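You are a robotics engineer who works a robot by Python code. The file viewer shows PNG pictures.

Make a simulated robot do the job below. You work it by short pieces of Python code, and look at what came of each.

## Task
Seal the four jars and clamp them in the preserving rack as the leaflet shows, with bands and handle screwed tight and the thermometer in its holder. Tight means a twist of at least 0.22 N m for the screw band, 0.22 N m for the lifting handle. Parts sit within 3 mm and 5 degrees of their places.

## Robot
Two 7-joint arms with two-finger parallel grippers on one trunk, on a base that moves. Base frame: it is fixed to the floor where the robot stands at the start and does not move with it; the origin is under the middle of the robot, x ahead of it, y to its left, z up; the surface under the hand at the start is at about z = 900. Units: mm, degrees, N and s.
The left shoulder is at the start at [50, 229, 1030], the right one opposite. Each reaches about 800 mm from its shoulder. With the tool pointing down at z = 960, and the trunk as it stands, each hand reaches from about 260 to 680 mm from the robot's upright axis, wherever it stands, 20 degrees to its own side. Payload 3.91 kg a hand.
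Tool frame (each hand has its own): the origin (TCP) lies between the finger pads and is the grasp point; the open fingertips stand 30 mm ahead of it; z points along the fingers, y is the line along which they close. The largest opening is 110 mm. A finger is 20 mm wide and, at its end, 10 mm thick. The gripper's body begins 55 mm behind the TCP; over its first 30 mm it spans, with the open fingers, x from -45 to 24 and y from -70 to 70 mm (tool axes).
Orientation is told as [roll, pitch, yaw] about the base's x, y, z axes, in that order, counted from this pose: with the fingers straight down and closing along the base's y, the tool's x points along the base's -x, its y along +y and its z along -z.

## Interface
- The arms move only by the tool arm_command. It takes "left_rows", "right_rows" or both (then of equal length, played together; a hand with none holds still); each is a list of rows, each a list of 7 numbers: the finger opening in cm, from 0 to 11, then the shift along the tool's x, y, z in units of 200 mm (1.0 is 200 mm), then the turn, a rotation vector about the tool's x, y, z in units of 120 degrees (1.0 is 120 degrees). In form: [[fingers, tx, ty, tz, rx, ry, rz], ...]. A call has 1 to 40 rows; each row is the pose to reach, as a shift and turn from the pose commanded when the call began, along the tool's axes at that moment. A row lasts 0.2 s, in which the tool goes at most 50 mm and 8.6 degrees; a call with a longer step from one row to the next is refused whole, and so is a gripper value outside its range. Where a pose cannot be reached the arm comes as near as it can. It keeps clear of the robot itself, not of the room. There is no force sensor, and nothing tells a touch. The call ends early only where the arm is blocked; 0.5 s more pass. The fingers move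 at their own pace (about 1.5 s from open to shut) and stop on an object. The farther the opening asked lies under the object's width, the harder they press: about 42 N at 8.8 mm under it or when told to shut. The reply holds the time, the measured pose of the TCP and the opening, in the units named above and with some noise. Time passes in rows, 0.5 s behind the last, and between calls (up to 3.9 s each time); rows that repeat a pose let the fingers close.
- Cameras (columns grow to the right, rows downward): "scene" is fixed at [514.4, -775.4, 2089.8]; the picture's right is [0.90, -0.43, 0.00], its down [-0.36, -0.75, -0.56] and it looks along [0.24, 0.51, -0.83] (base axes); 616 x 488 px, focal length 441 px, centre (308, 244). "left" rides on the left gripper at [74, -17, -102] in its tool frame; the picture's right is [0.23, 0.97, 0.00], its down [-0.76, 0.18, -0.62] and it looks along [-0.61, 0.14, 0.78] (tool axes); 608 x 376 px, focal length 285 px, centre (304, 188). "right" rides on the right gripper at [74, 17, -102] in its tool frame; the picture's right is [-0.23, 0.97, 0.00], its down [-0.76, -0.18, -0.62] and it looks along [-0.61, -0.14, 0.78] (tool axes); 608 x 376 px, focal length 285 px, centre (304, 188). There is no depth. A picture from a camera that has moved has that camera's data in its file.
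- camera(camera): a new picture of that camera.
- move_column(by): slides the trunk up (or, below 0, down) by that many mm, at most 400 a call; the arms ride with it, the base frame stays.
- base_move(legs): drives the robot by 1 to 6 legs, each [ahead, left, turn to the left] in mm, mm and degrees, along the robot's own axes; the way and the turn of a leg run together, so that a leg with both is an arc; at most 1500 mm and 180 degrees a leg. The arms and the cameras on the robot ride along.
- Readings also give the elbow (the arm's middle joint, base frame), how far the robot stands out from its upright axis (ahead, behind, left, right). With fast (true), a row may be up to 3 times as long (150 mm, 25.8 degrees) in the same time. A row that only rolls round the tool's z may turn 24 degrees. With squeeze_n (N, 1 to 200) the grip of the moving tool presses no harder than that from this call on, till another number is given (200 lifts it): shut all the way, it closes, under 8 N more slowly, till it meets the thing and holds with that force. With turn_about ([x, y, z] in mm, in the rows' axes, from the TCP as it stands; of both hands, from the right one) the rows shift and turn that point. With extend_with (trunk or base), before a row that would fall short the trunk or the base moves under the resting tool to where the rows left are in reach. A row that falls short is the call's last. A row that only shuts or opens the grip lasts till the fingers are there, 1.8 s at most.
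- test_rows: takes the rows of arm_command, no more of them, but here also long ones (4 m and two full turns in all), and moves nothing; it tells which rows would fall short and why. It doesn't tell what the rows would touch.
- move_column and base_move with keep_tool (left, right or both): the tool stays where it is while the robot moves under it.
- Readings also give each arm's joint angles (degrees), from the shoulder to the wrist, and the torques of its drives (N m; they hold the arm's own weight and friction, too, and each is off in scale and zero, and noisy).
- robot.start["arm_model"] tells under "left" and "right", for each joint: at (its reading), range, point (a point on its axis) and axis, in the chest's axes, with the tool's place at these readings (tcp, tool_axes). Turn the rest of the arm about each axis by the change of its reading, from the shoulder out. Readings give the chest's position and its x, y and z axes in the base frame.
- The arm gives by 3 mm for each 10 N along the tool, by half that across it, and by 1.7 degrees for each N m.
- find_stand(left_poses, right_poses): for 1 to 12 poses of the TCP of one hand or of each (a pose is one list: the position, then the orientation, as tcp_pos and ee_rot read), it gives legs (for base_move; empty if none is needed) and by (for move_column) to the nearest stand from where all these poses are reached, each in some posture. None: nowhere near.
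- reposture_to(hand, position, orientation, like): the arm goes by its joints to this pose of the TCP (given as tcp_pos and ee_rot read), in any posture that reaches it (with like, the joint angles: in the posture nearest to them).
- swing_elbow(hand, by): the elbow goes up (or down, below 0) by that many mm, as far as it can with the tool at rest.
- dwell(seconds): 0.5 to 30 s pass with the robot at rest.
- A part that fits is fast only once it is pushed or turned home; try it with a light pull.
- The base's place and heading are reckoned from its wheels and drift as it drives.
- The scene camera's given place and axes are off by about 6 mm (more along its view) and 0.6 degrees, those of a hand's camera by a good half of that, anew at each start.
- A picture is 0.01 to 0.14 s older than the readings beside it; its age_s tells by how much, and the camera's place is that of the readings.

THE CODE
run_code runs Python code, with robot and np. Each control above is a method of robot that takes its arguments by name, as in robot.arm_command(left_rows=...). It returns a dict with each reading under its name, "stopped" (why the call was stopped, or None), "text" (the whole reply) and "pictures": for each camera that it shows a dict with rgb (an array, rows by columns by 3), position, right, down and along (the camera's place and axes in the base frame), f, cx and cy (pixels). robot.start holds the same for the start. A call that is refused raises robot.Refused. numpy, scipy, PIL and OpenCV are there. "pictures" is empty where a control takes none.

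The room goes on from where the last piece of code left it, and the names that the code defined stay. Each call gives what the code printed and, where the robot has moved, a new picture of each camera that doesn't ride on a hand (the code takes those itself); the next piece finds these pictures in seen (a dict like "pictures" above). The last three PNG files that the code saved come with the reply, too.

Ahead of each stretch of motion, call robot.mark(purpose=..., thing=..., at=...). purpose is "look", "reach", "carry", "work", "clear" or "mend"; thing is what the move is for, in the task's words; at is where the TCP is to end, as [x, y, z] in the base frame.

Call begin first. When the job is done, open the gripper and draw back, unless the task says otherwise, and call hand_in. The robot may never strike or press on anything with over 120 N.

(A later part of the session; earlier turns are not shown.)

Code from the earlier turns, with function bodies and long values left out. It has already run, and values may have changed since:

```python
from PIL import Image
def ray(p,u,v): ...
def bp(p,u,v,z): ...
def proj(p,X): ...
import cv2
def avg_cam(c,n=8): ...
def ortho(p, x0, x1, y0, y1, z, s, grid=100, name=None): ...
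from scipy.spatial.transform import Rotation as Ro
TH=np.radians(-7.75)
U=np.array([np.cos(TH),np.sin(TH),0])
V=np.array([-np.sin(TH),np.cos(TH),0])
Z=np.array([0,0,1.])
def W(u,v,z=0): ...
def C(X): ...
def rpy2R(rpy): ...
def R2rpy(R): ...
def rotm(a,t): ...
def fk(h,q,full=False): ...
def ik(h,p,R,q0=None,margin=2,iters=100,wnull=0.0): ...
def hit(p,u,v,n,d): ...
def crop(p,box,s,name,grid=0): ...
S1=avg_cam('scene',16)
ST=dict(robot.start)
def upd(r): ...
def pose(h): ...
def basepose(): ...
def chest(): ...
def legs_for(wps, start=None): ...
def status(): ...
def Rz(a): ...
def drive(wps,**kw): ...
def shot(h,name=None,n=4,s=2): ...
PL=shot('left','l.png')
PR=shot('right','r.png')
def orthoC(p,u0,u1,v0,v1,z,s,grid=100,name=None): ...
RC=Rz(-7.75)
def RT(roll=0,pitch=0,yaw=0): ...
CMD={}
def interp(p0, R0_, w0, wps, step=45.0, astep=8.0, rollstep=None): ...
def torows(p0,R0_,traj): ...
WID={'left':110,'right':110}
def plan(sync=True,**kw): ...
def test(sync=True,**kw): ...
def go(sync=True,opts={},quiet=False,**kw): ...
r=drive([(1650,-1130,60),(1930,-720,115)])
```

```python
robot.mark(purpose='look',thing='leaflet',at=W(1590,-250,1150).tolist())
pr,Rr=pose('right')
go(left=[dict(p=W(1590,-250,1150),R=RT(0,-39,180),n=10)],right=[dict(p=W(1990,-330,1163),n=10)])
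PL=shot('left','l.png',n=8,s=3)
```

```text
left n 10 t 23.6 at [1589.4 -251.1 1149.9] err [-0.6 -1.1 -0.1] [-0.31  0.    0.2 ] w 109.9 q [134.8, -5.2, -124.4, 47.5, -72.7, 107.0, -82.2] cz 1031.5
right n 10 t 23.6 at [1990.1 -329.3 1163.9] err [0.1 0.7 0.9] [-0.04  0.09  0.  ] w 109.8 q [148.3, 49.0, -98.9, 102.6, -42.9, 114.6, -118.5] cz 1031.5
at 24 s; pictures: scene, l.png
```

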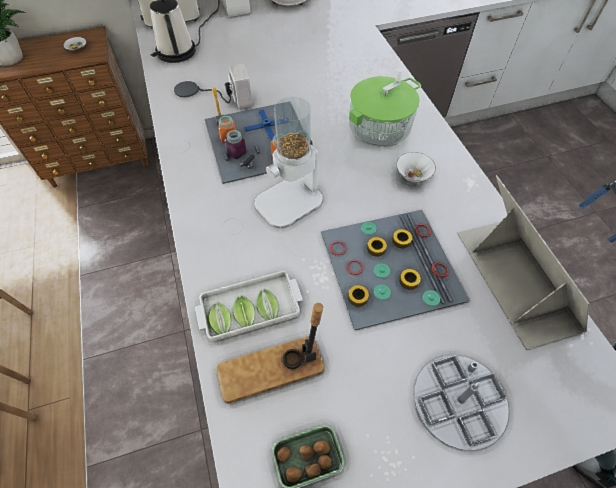

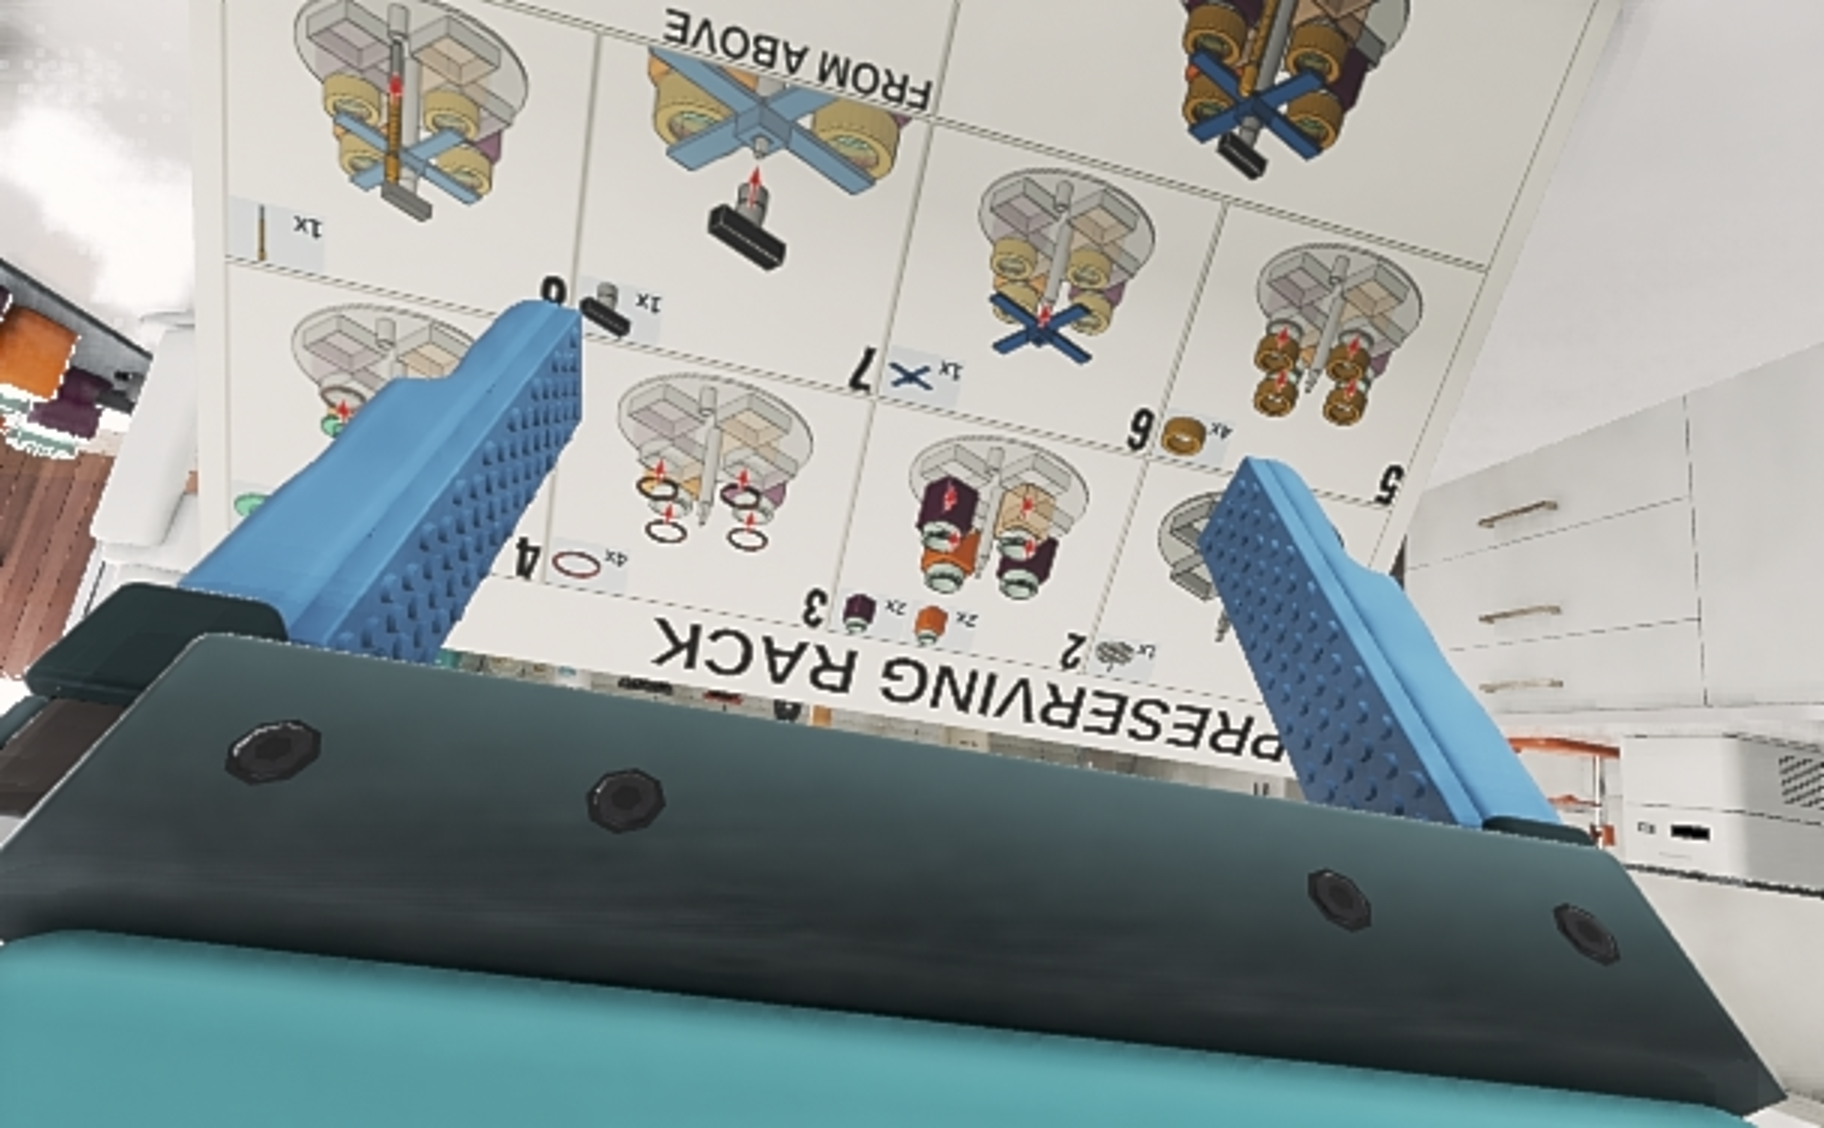

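```python
def leaf(p,name,s=3.5,a0=0,a1=420,b0=0,b1=310):
    O=W(1525,-461,903); ea=V; eb=-U*0.5+Z*0.866
    a=np.arange(a0,a1,1/s); b=np.arange(b1,b0,-1/s); B,A=np.meshgrid(b,a,indexing='ij')
    X=O+A[...,None]*ea+B[...,None]*eb
    uv=(proj(p,X)-0.5).astype(np.float32)
    Image.fromarray(cv2.remap(p['rgb'],uv[...,0],uv[...,1],cv2.INTER_CUBIC)).save(name)
LF1=PL; leaf(LF1,'a.png')
robot.mark(purpose='look',thing='leaflet',at=W(1590,-230,1020).tolist())
go(left=[dict(p=W(1590,-230,1020),R=RT(0,-36,180),n=4)])
LF2=shot('left','l.png',n=8,s=2); leaf(LF2,'b.png')
```

```text
left n 4 t 24.8 at [1592.4 -228.7 1021.8] err [2.4 1.3 1.8] [ 0.16  0.2  -0.07] w 109.9 q [126.0, -2.8, -126.7, 59.9, -73.4, 94.9, -68.6] cz 1031.4
at 25 s; pictures: scene, a.png, l.png, b.png
```

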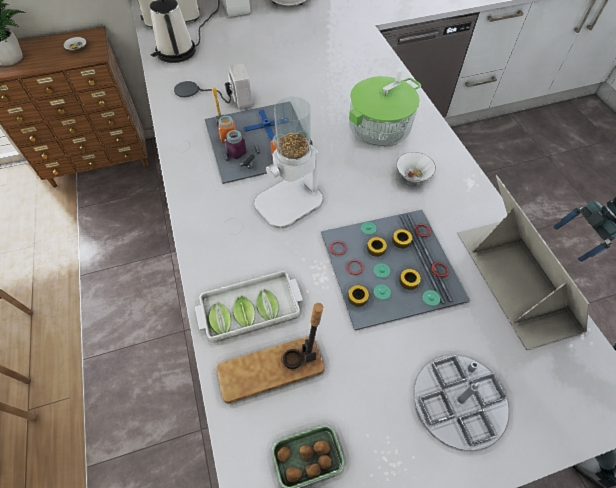

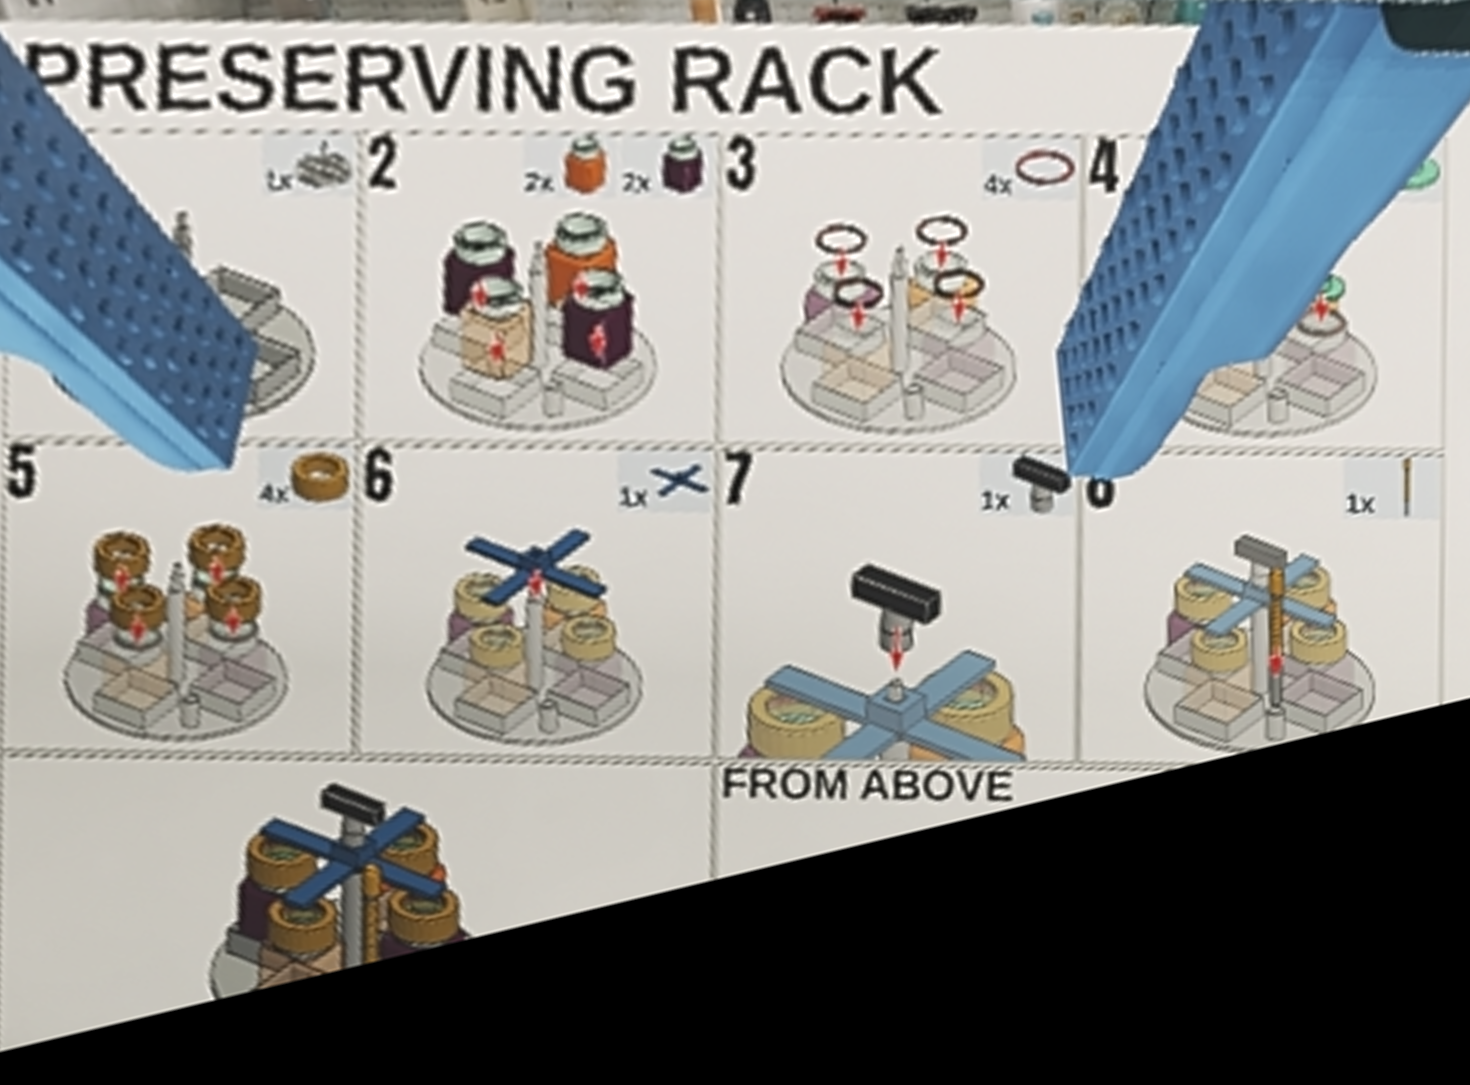

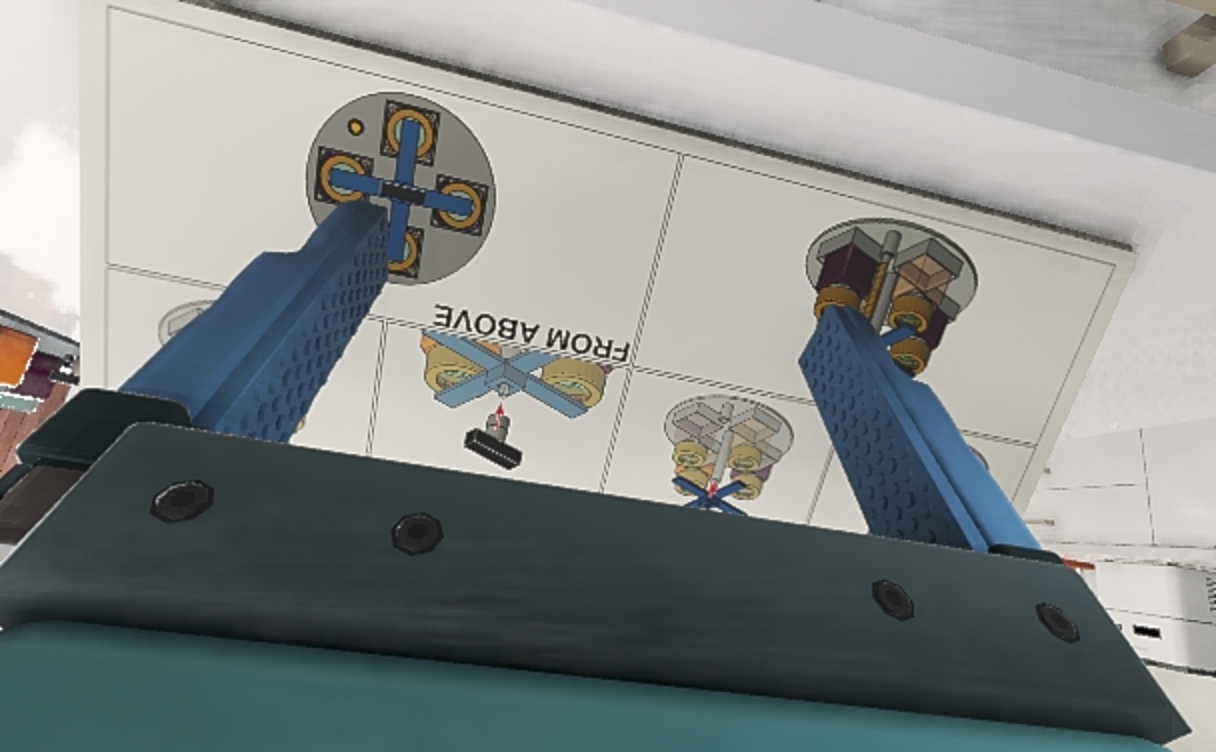

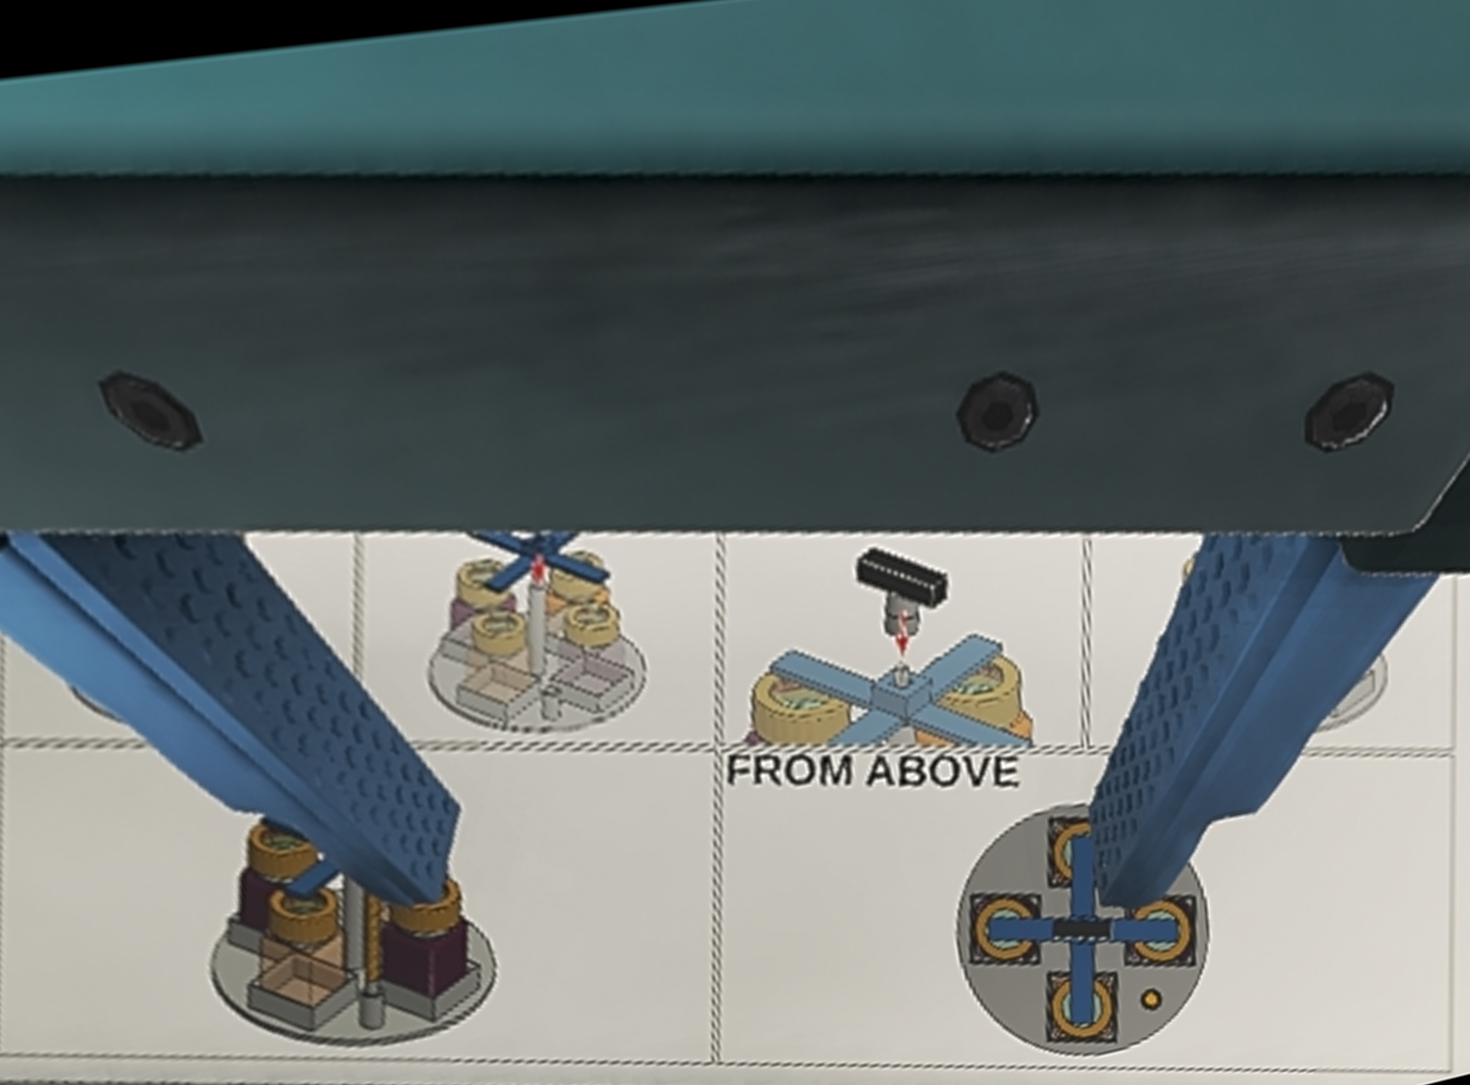

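```python
leaf(LF1,'a.png',s=7,a0=100,a1=300,b0=180,b1=275)
leaf(LF1,'b.png',s=7,a0=0,a1=205,b0=15,b1=185)
leaf(LF1,'c.png',s=7,a0=200,a1=420,b0=85,b1=275)
```

```text
at 25 s; pictures: a.png, b.png, c.png
```

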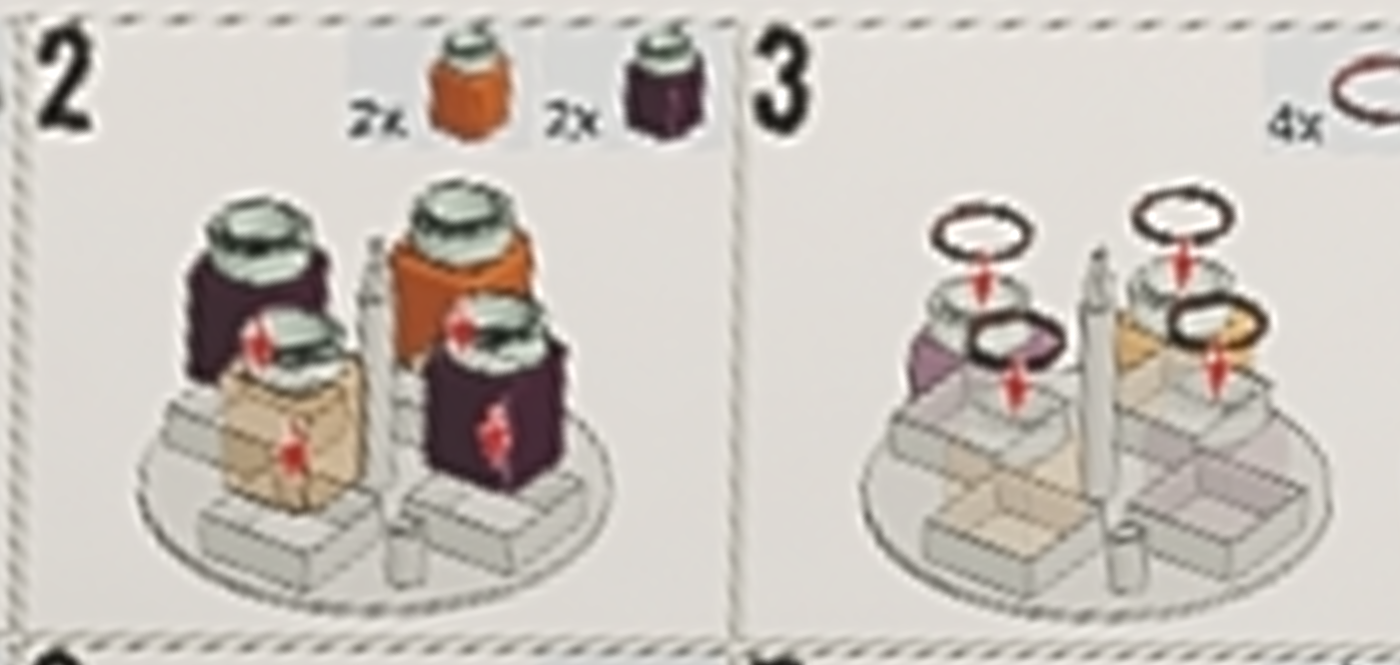

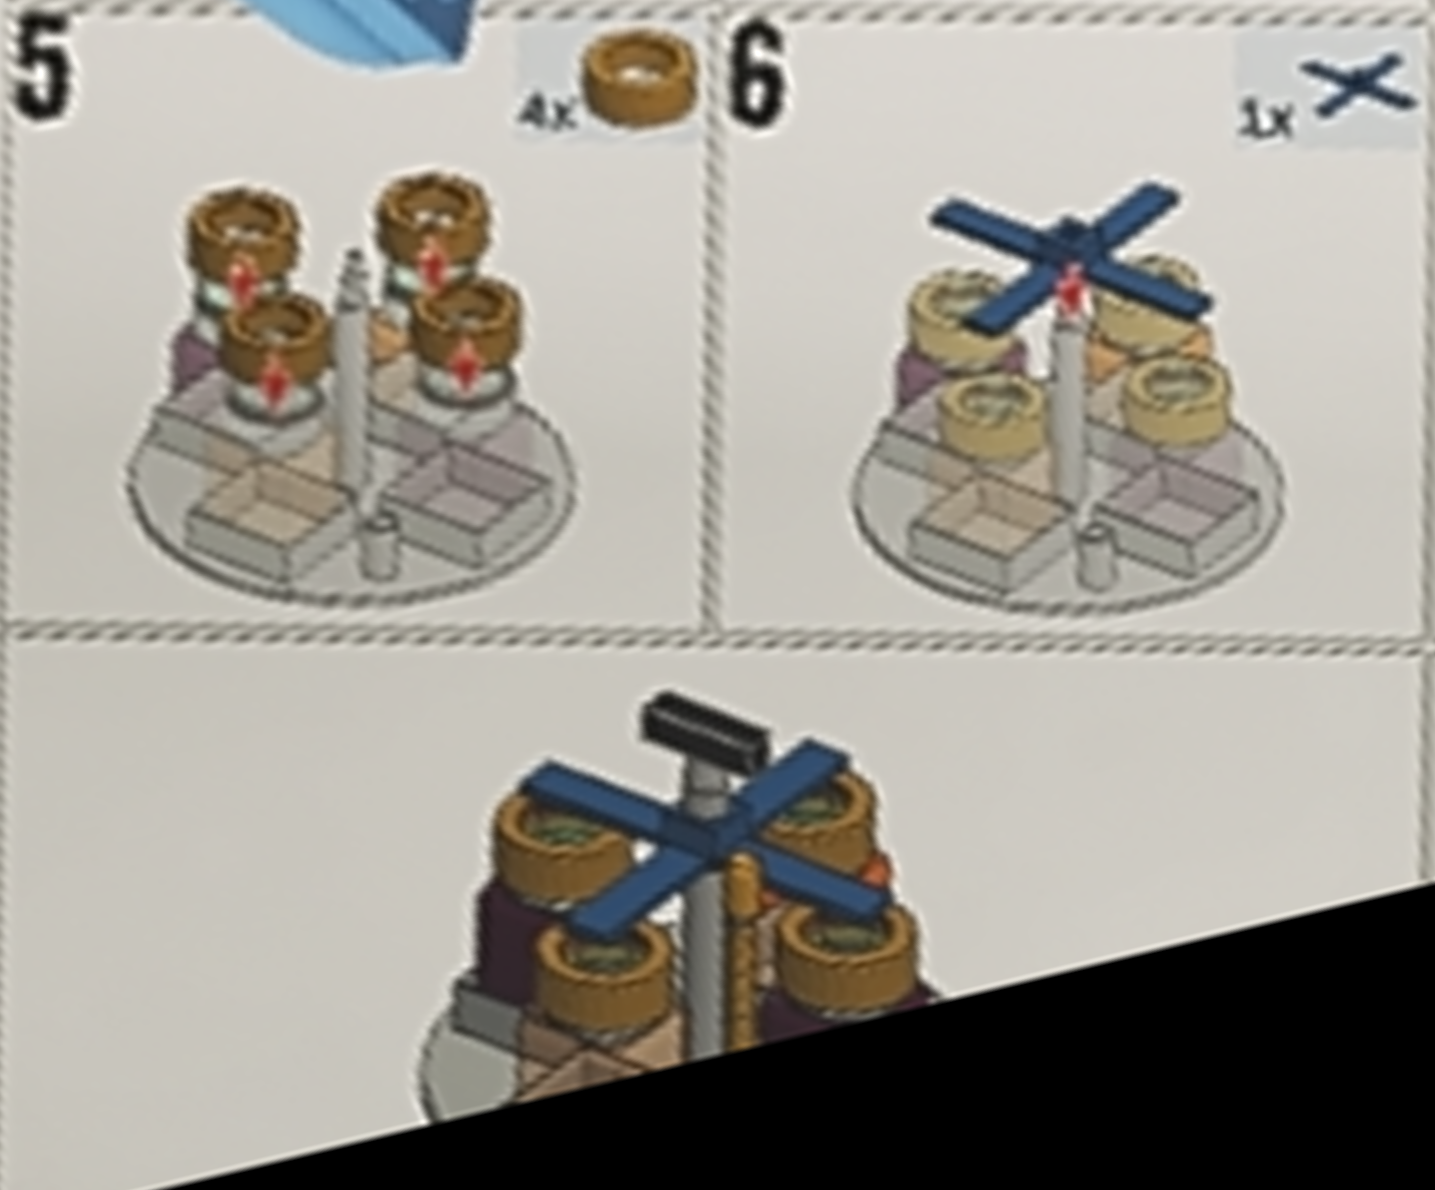

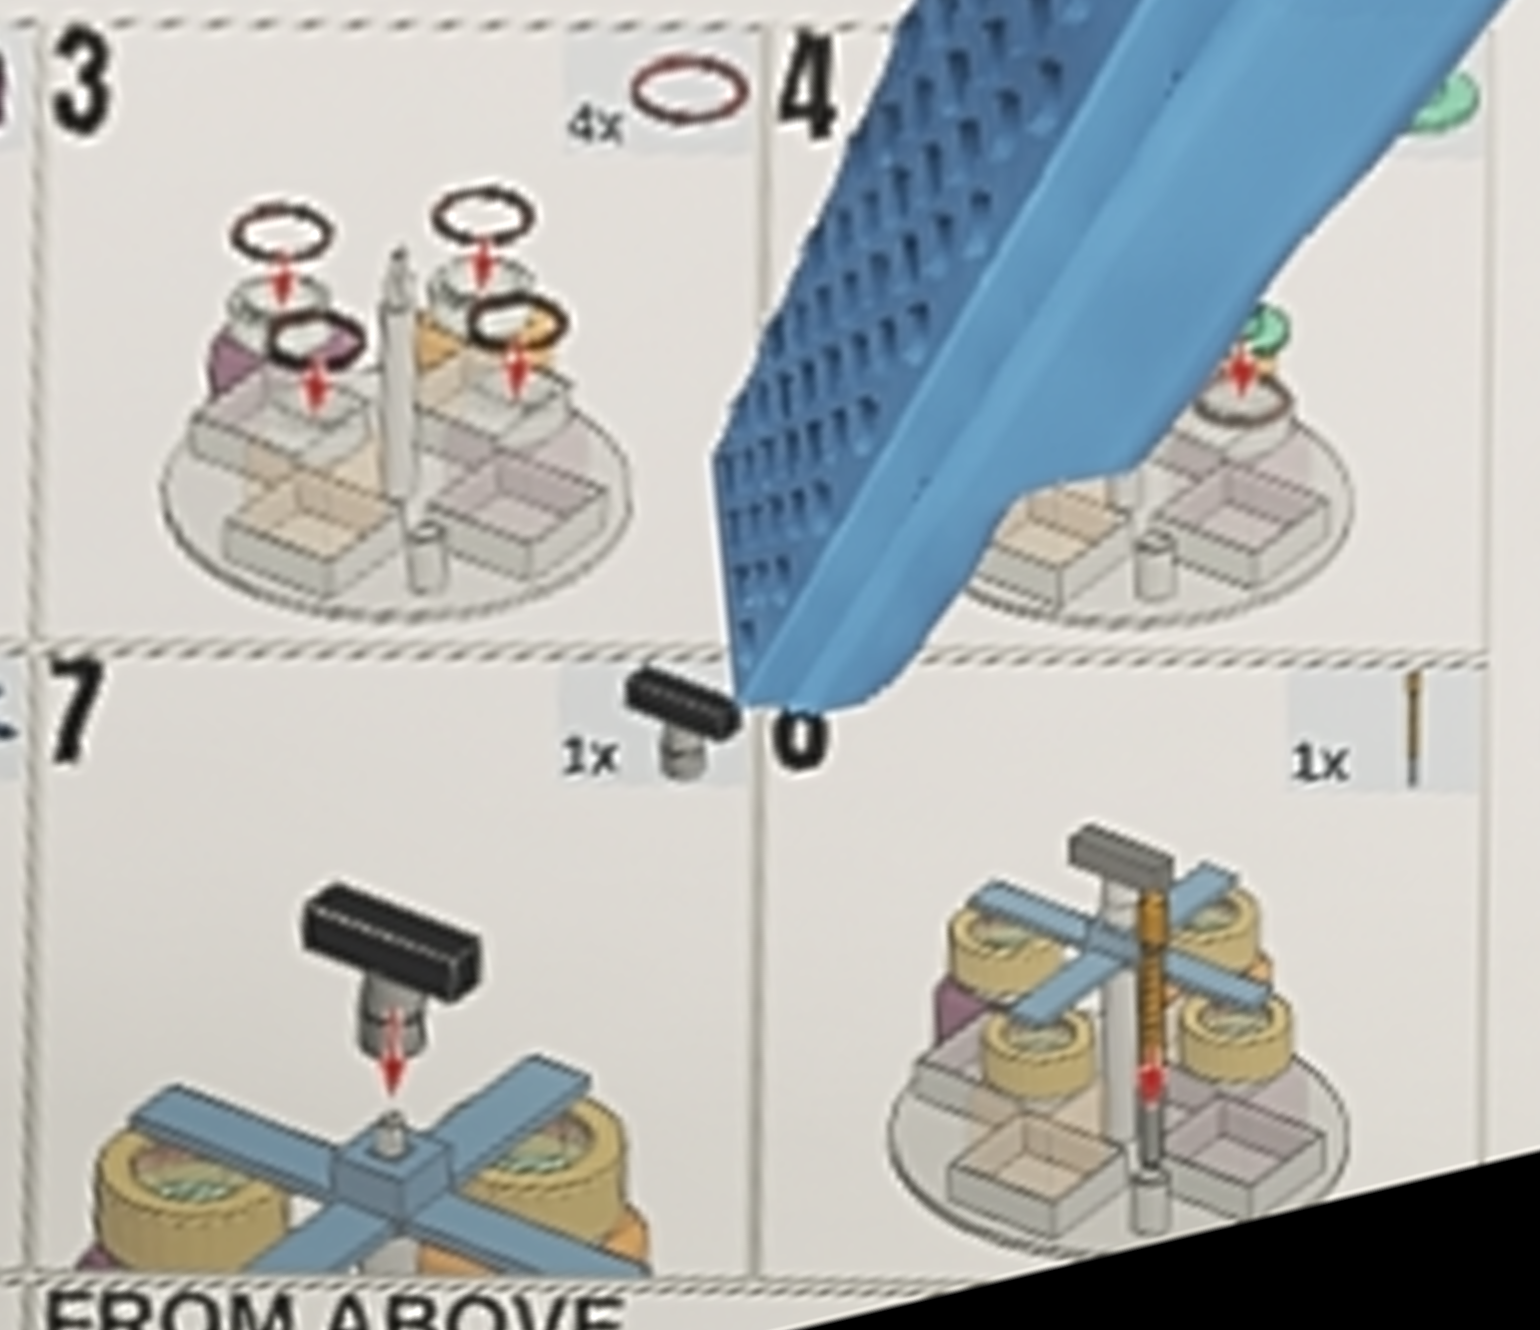

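```python
def Bp(x,y,z):
    b=basepose(); return Rz(b[2])@np.array([x,y,0.])+np.array([b[0],b[1],z])
def BR(roll=0,pitch=0,yaw=0): return Rz(basepose()[2])@rpy2R([roll,pitch,yaw])
robot.mark(purpose='reach',thing='jars',at=W(560,600,1200).tolist())
go(left=[dict(p=Bp(350,190,1060),R=BR(),n=10)],right=[dict(p=Bp(350,-190,1060),R=BR(),n=10)])
upd(robot.move_column(by=150)); 
drive([(1700,-1130,100),(1250,-1060,90)])
PL=shot('left','l.png');PR=shot('right','r.png')
```

```text
left n 10 t 27.3 at [1598.8 -470.3 1059.3] err [-0.4  0.7 -0.7] [ 0.44 -0.23 -0.6 ] w 109.9 q [141.1, 47.5, -108.5, 112.3, -51.6, 96.4, -119.0] cz 1031.1
right n 10 t 27.3 at [1940.9 -304.5 1059.1] err [-0.   0.3 -0.9] [-0.09 -0.04 -0.2 ] w 109.8 q [137.8, 47.6, -104.4, 112.0, -52.6, 98.6, -116.6] cz 1031.1
legs [[-338.8, 345.3, -15.95], [109.1, 442.7, -10.0]]
t 37.4 base uvh [ 1245.  -1062.3] 90.15 chest z 1180.6 out [397.0, 295.0, 511.0, 511.0]
  left [1051.2 -713.1 1208.7] [-0.3 -0.2 89.8] w 109.9 q [141.0, 47.5, -108.4, 112.2, -51.7, 96.5, -118.8]
  right [1431.2 -711.8 1209.6] [ 0.   0.1 90. ] w 109.8 q [138.0, 47.6, -104.5, 112.0, -52.6, 98.6, -116.7]
at 37 s; pictures: scene, l.png, r.png
```

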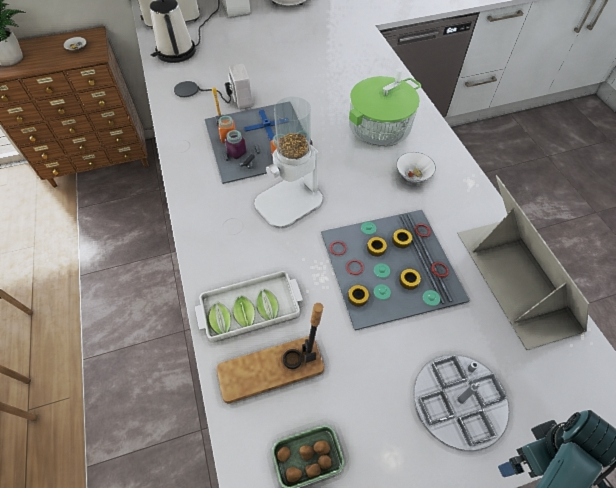

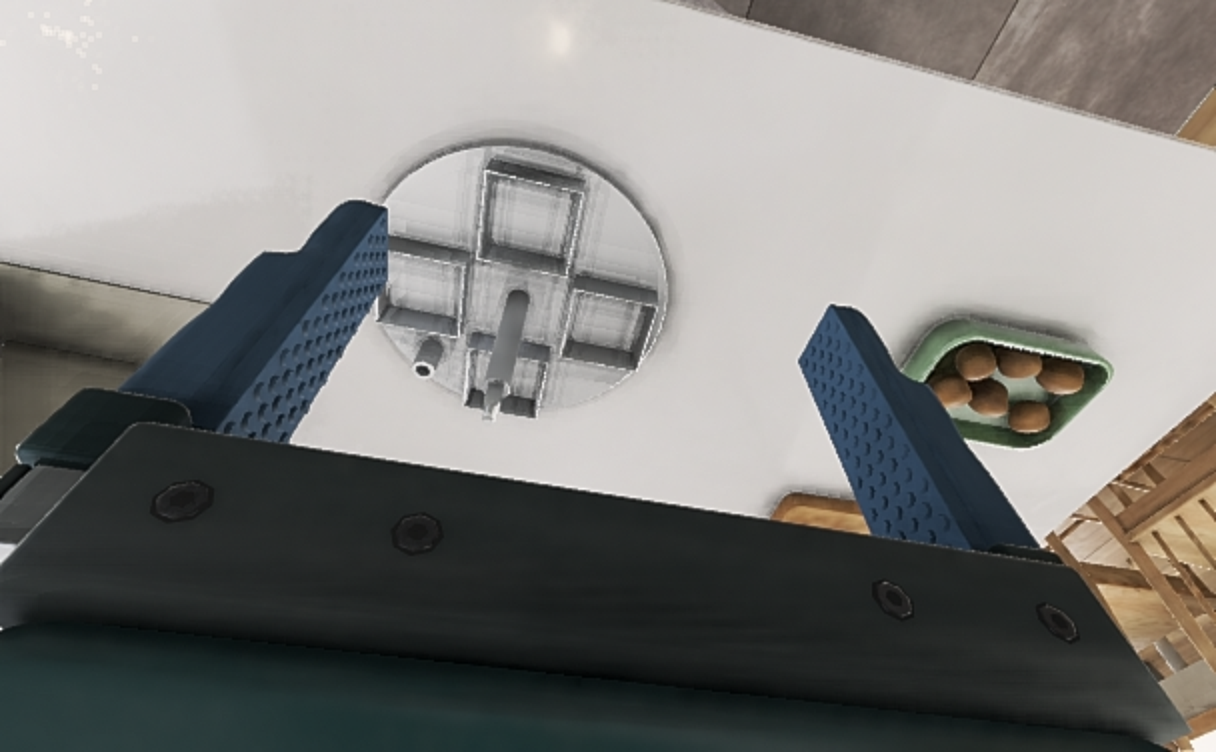

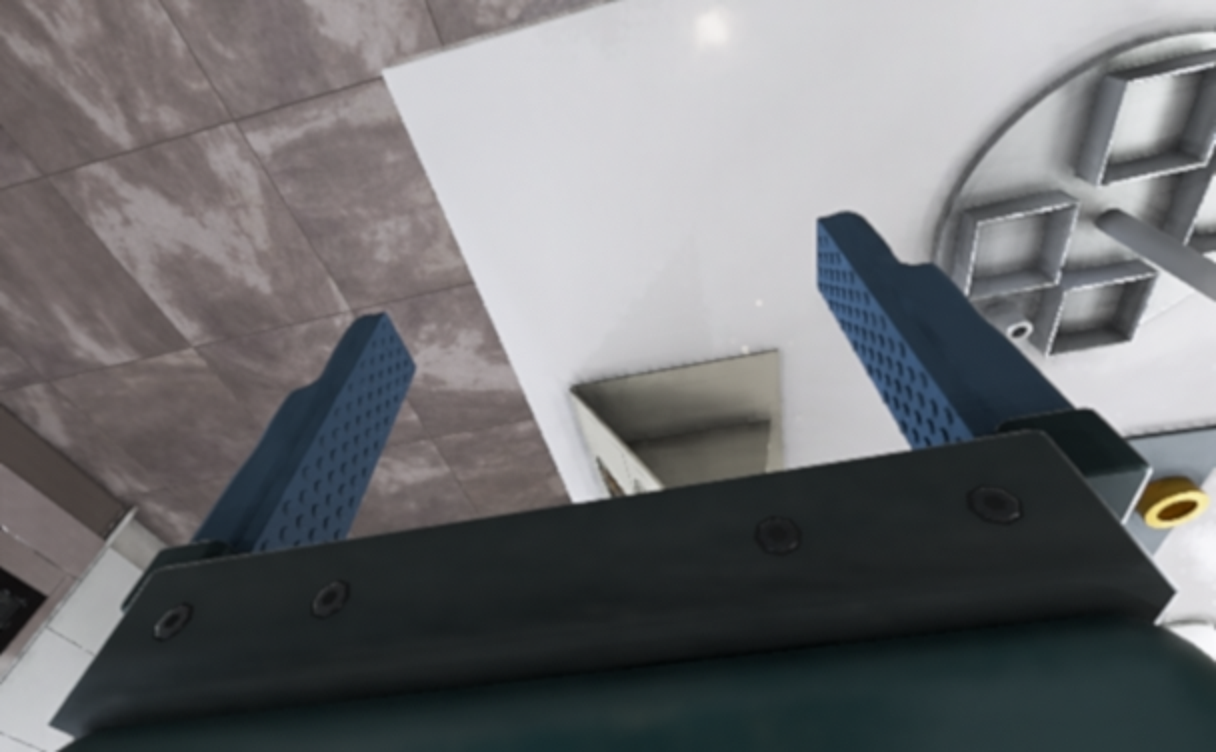

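```python
RK1L=shot('left',n=10);RK1R=shot('right',n=10)
crop(RK1L,(180,60,345,220),7,'a.png',10);crop(RK1R,(460,10,608,190),6,'b.png',10)
S2=avg_cam('scene',4)
print([C(bp(S2,*q,0)).round() for q in[(31,312),(30,378),(29,416),(50,186),(148,168)]])
print([C(bp(RK1L,*q,0)).round() for q in[(600,198),(527,266),(560,235)]])
print([C(bp(RK1L,*q,900)).round() for q in[(331,0),(607,75),(490,42)]],C(bp(RK1R,192,36,900)).round())
print(ST['left_elbow'],ST['right_elbow'])
orthoC(RK1L,940,1240,-680,-380,905,3.5,20,'c.png');
```

```text
[array([-452.,  692.,    0.]), array([-445.,  329.,    0.]), array([-443.,  147.,    0.]), array([-366., 1579.,    0.]), array([ 240., 1548.,    0.])]
[array([-906.,  -96.,    0.]), array([-952.,  584.,    0.]), array([-926.,  237.,    0.])]
[array([1031., -756.,  900.]), array([ 633., -758.,  900.]), array([ 817., -758.,  900.])] [1574. -747.  900.]
[671.3, -968.8, 1351.3] [1556.6, -1082.8, 1344.3]
at 37 s; pictures: a.png, b.png, c.png
```

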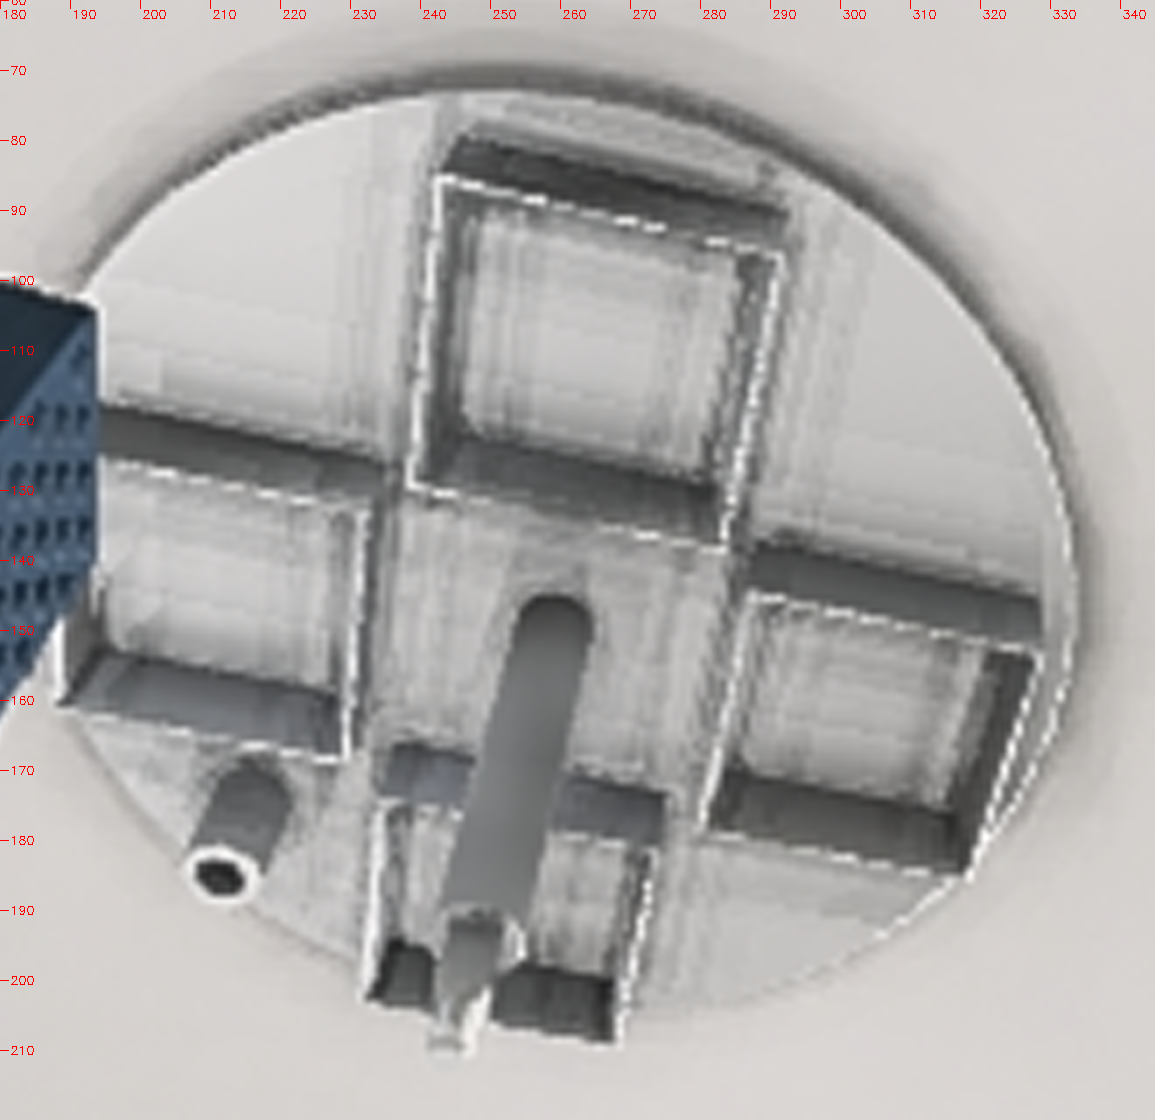

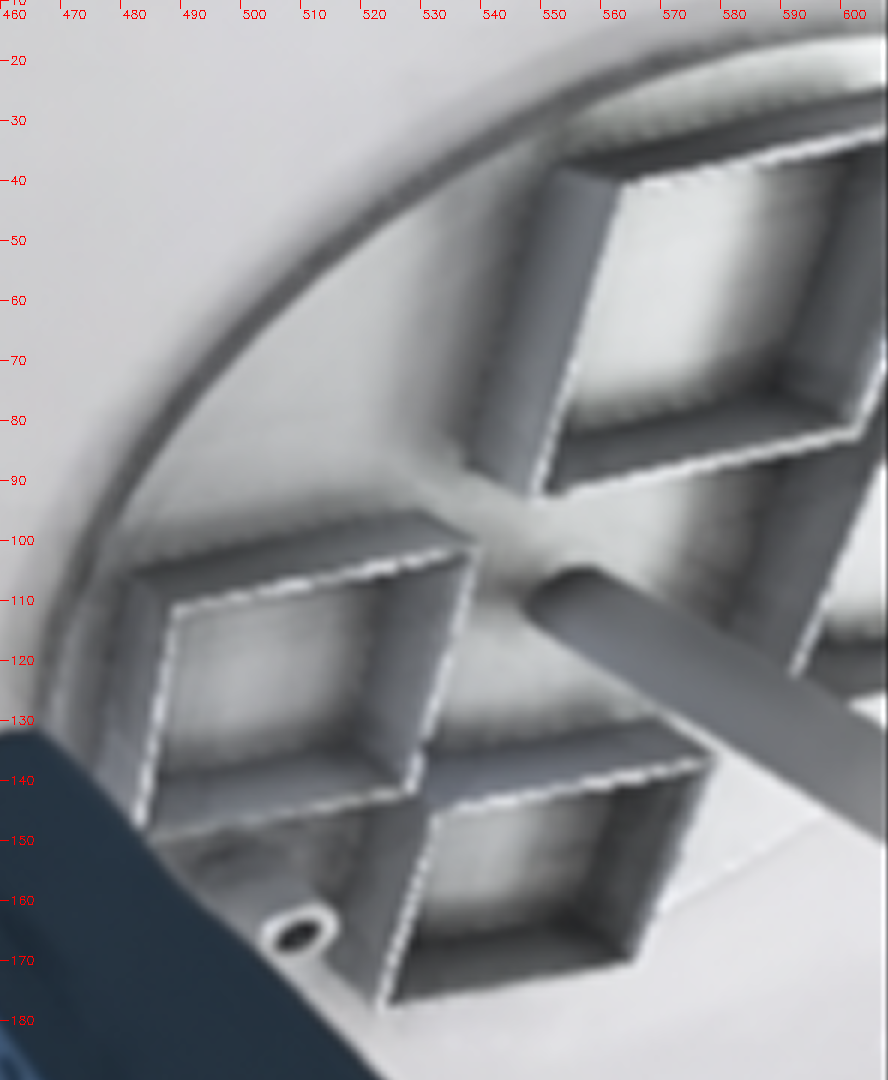

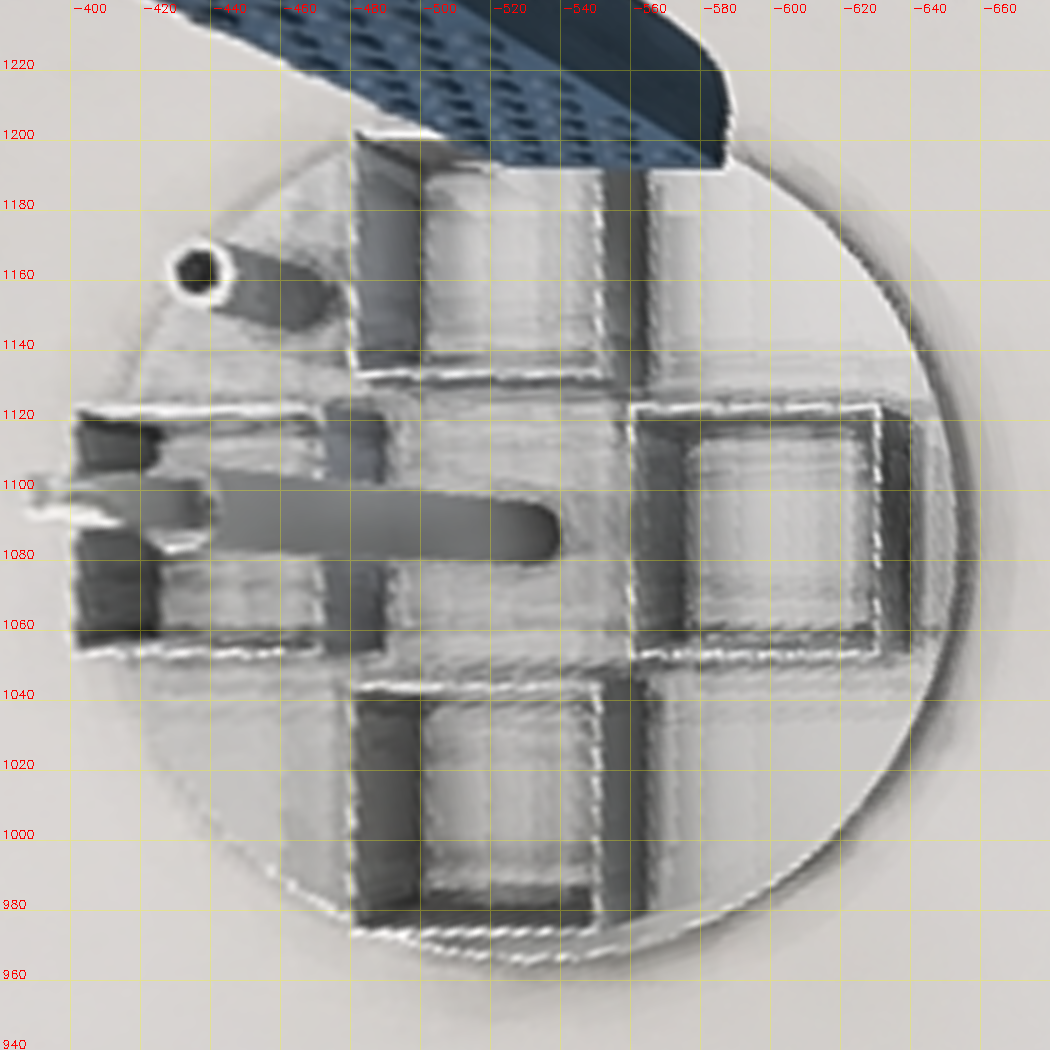

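```python
for nm,q in dict(A=(225.3,120),B=(234,135),C=(280,138),D=(303,134)).items(): print(nm,[C(bp(S1,*q,z)).round().tolist() for z in(985,1000)])
print('Bbottom',C(bp(S1,236,159,903)).round(),'handle',C(bp(S1,249,167,903)).round(),'cross',C(bp(S1,266,124,908)).round(),'thermo',C(bp(S1,220,124,903)).round())
robot.mark(purpose='reach',thing='jars',at=W(560,600,1200).tolist())
drive([(450,-1120,60),(80,-750,0),(130,610,0)])
PL=shot('left','l.png');PR=shot('right','r.png')
```

```text
A [[720.0, 652.0, 985.0], [719.0, 634.0, 1000.0]]
B [[734.0, 561.0, 985.0], [732.0, 544.0, 1000.0]]
C [[890.0, 495.0, 985.0], [886.0, 479.0, 1000.0]]
D [[975.0, 490.0, 985.0], [971.0, 473.0, 1000.0]]
Bbottom [722. 524. 903.] handle [759. 469. 903.] cross [877. 673. 908.] thermo [703. 735. 903.]
legs [[-263.5, 762.1, -30.15], [-141.8, 529.3, -60.0], [50.0, 1360.0, 0.0]]
t 60.9 base uvh [106. 604.] -0.05 chest z 1180.5 out [398.0, 295.0, 512.0, 510.0]
  left [ 457.9  792.8 1206.4] [-0.3 -0.2 -0.3] w 109.9 q [141.0, 47.5, -108.4, 112.2, -51.7, 96.5, -118.8]
  right [ 456.1  411.7 1209.1] [-0.   0.1 -0.3] w 109.8 q [138.0, 47.6, -104.5, 112.0, -52.6, 98.6, -116.7]
at 61 s; pictures: scene, l.png, r.png
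```

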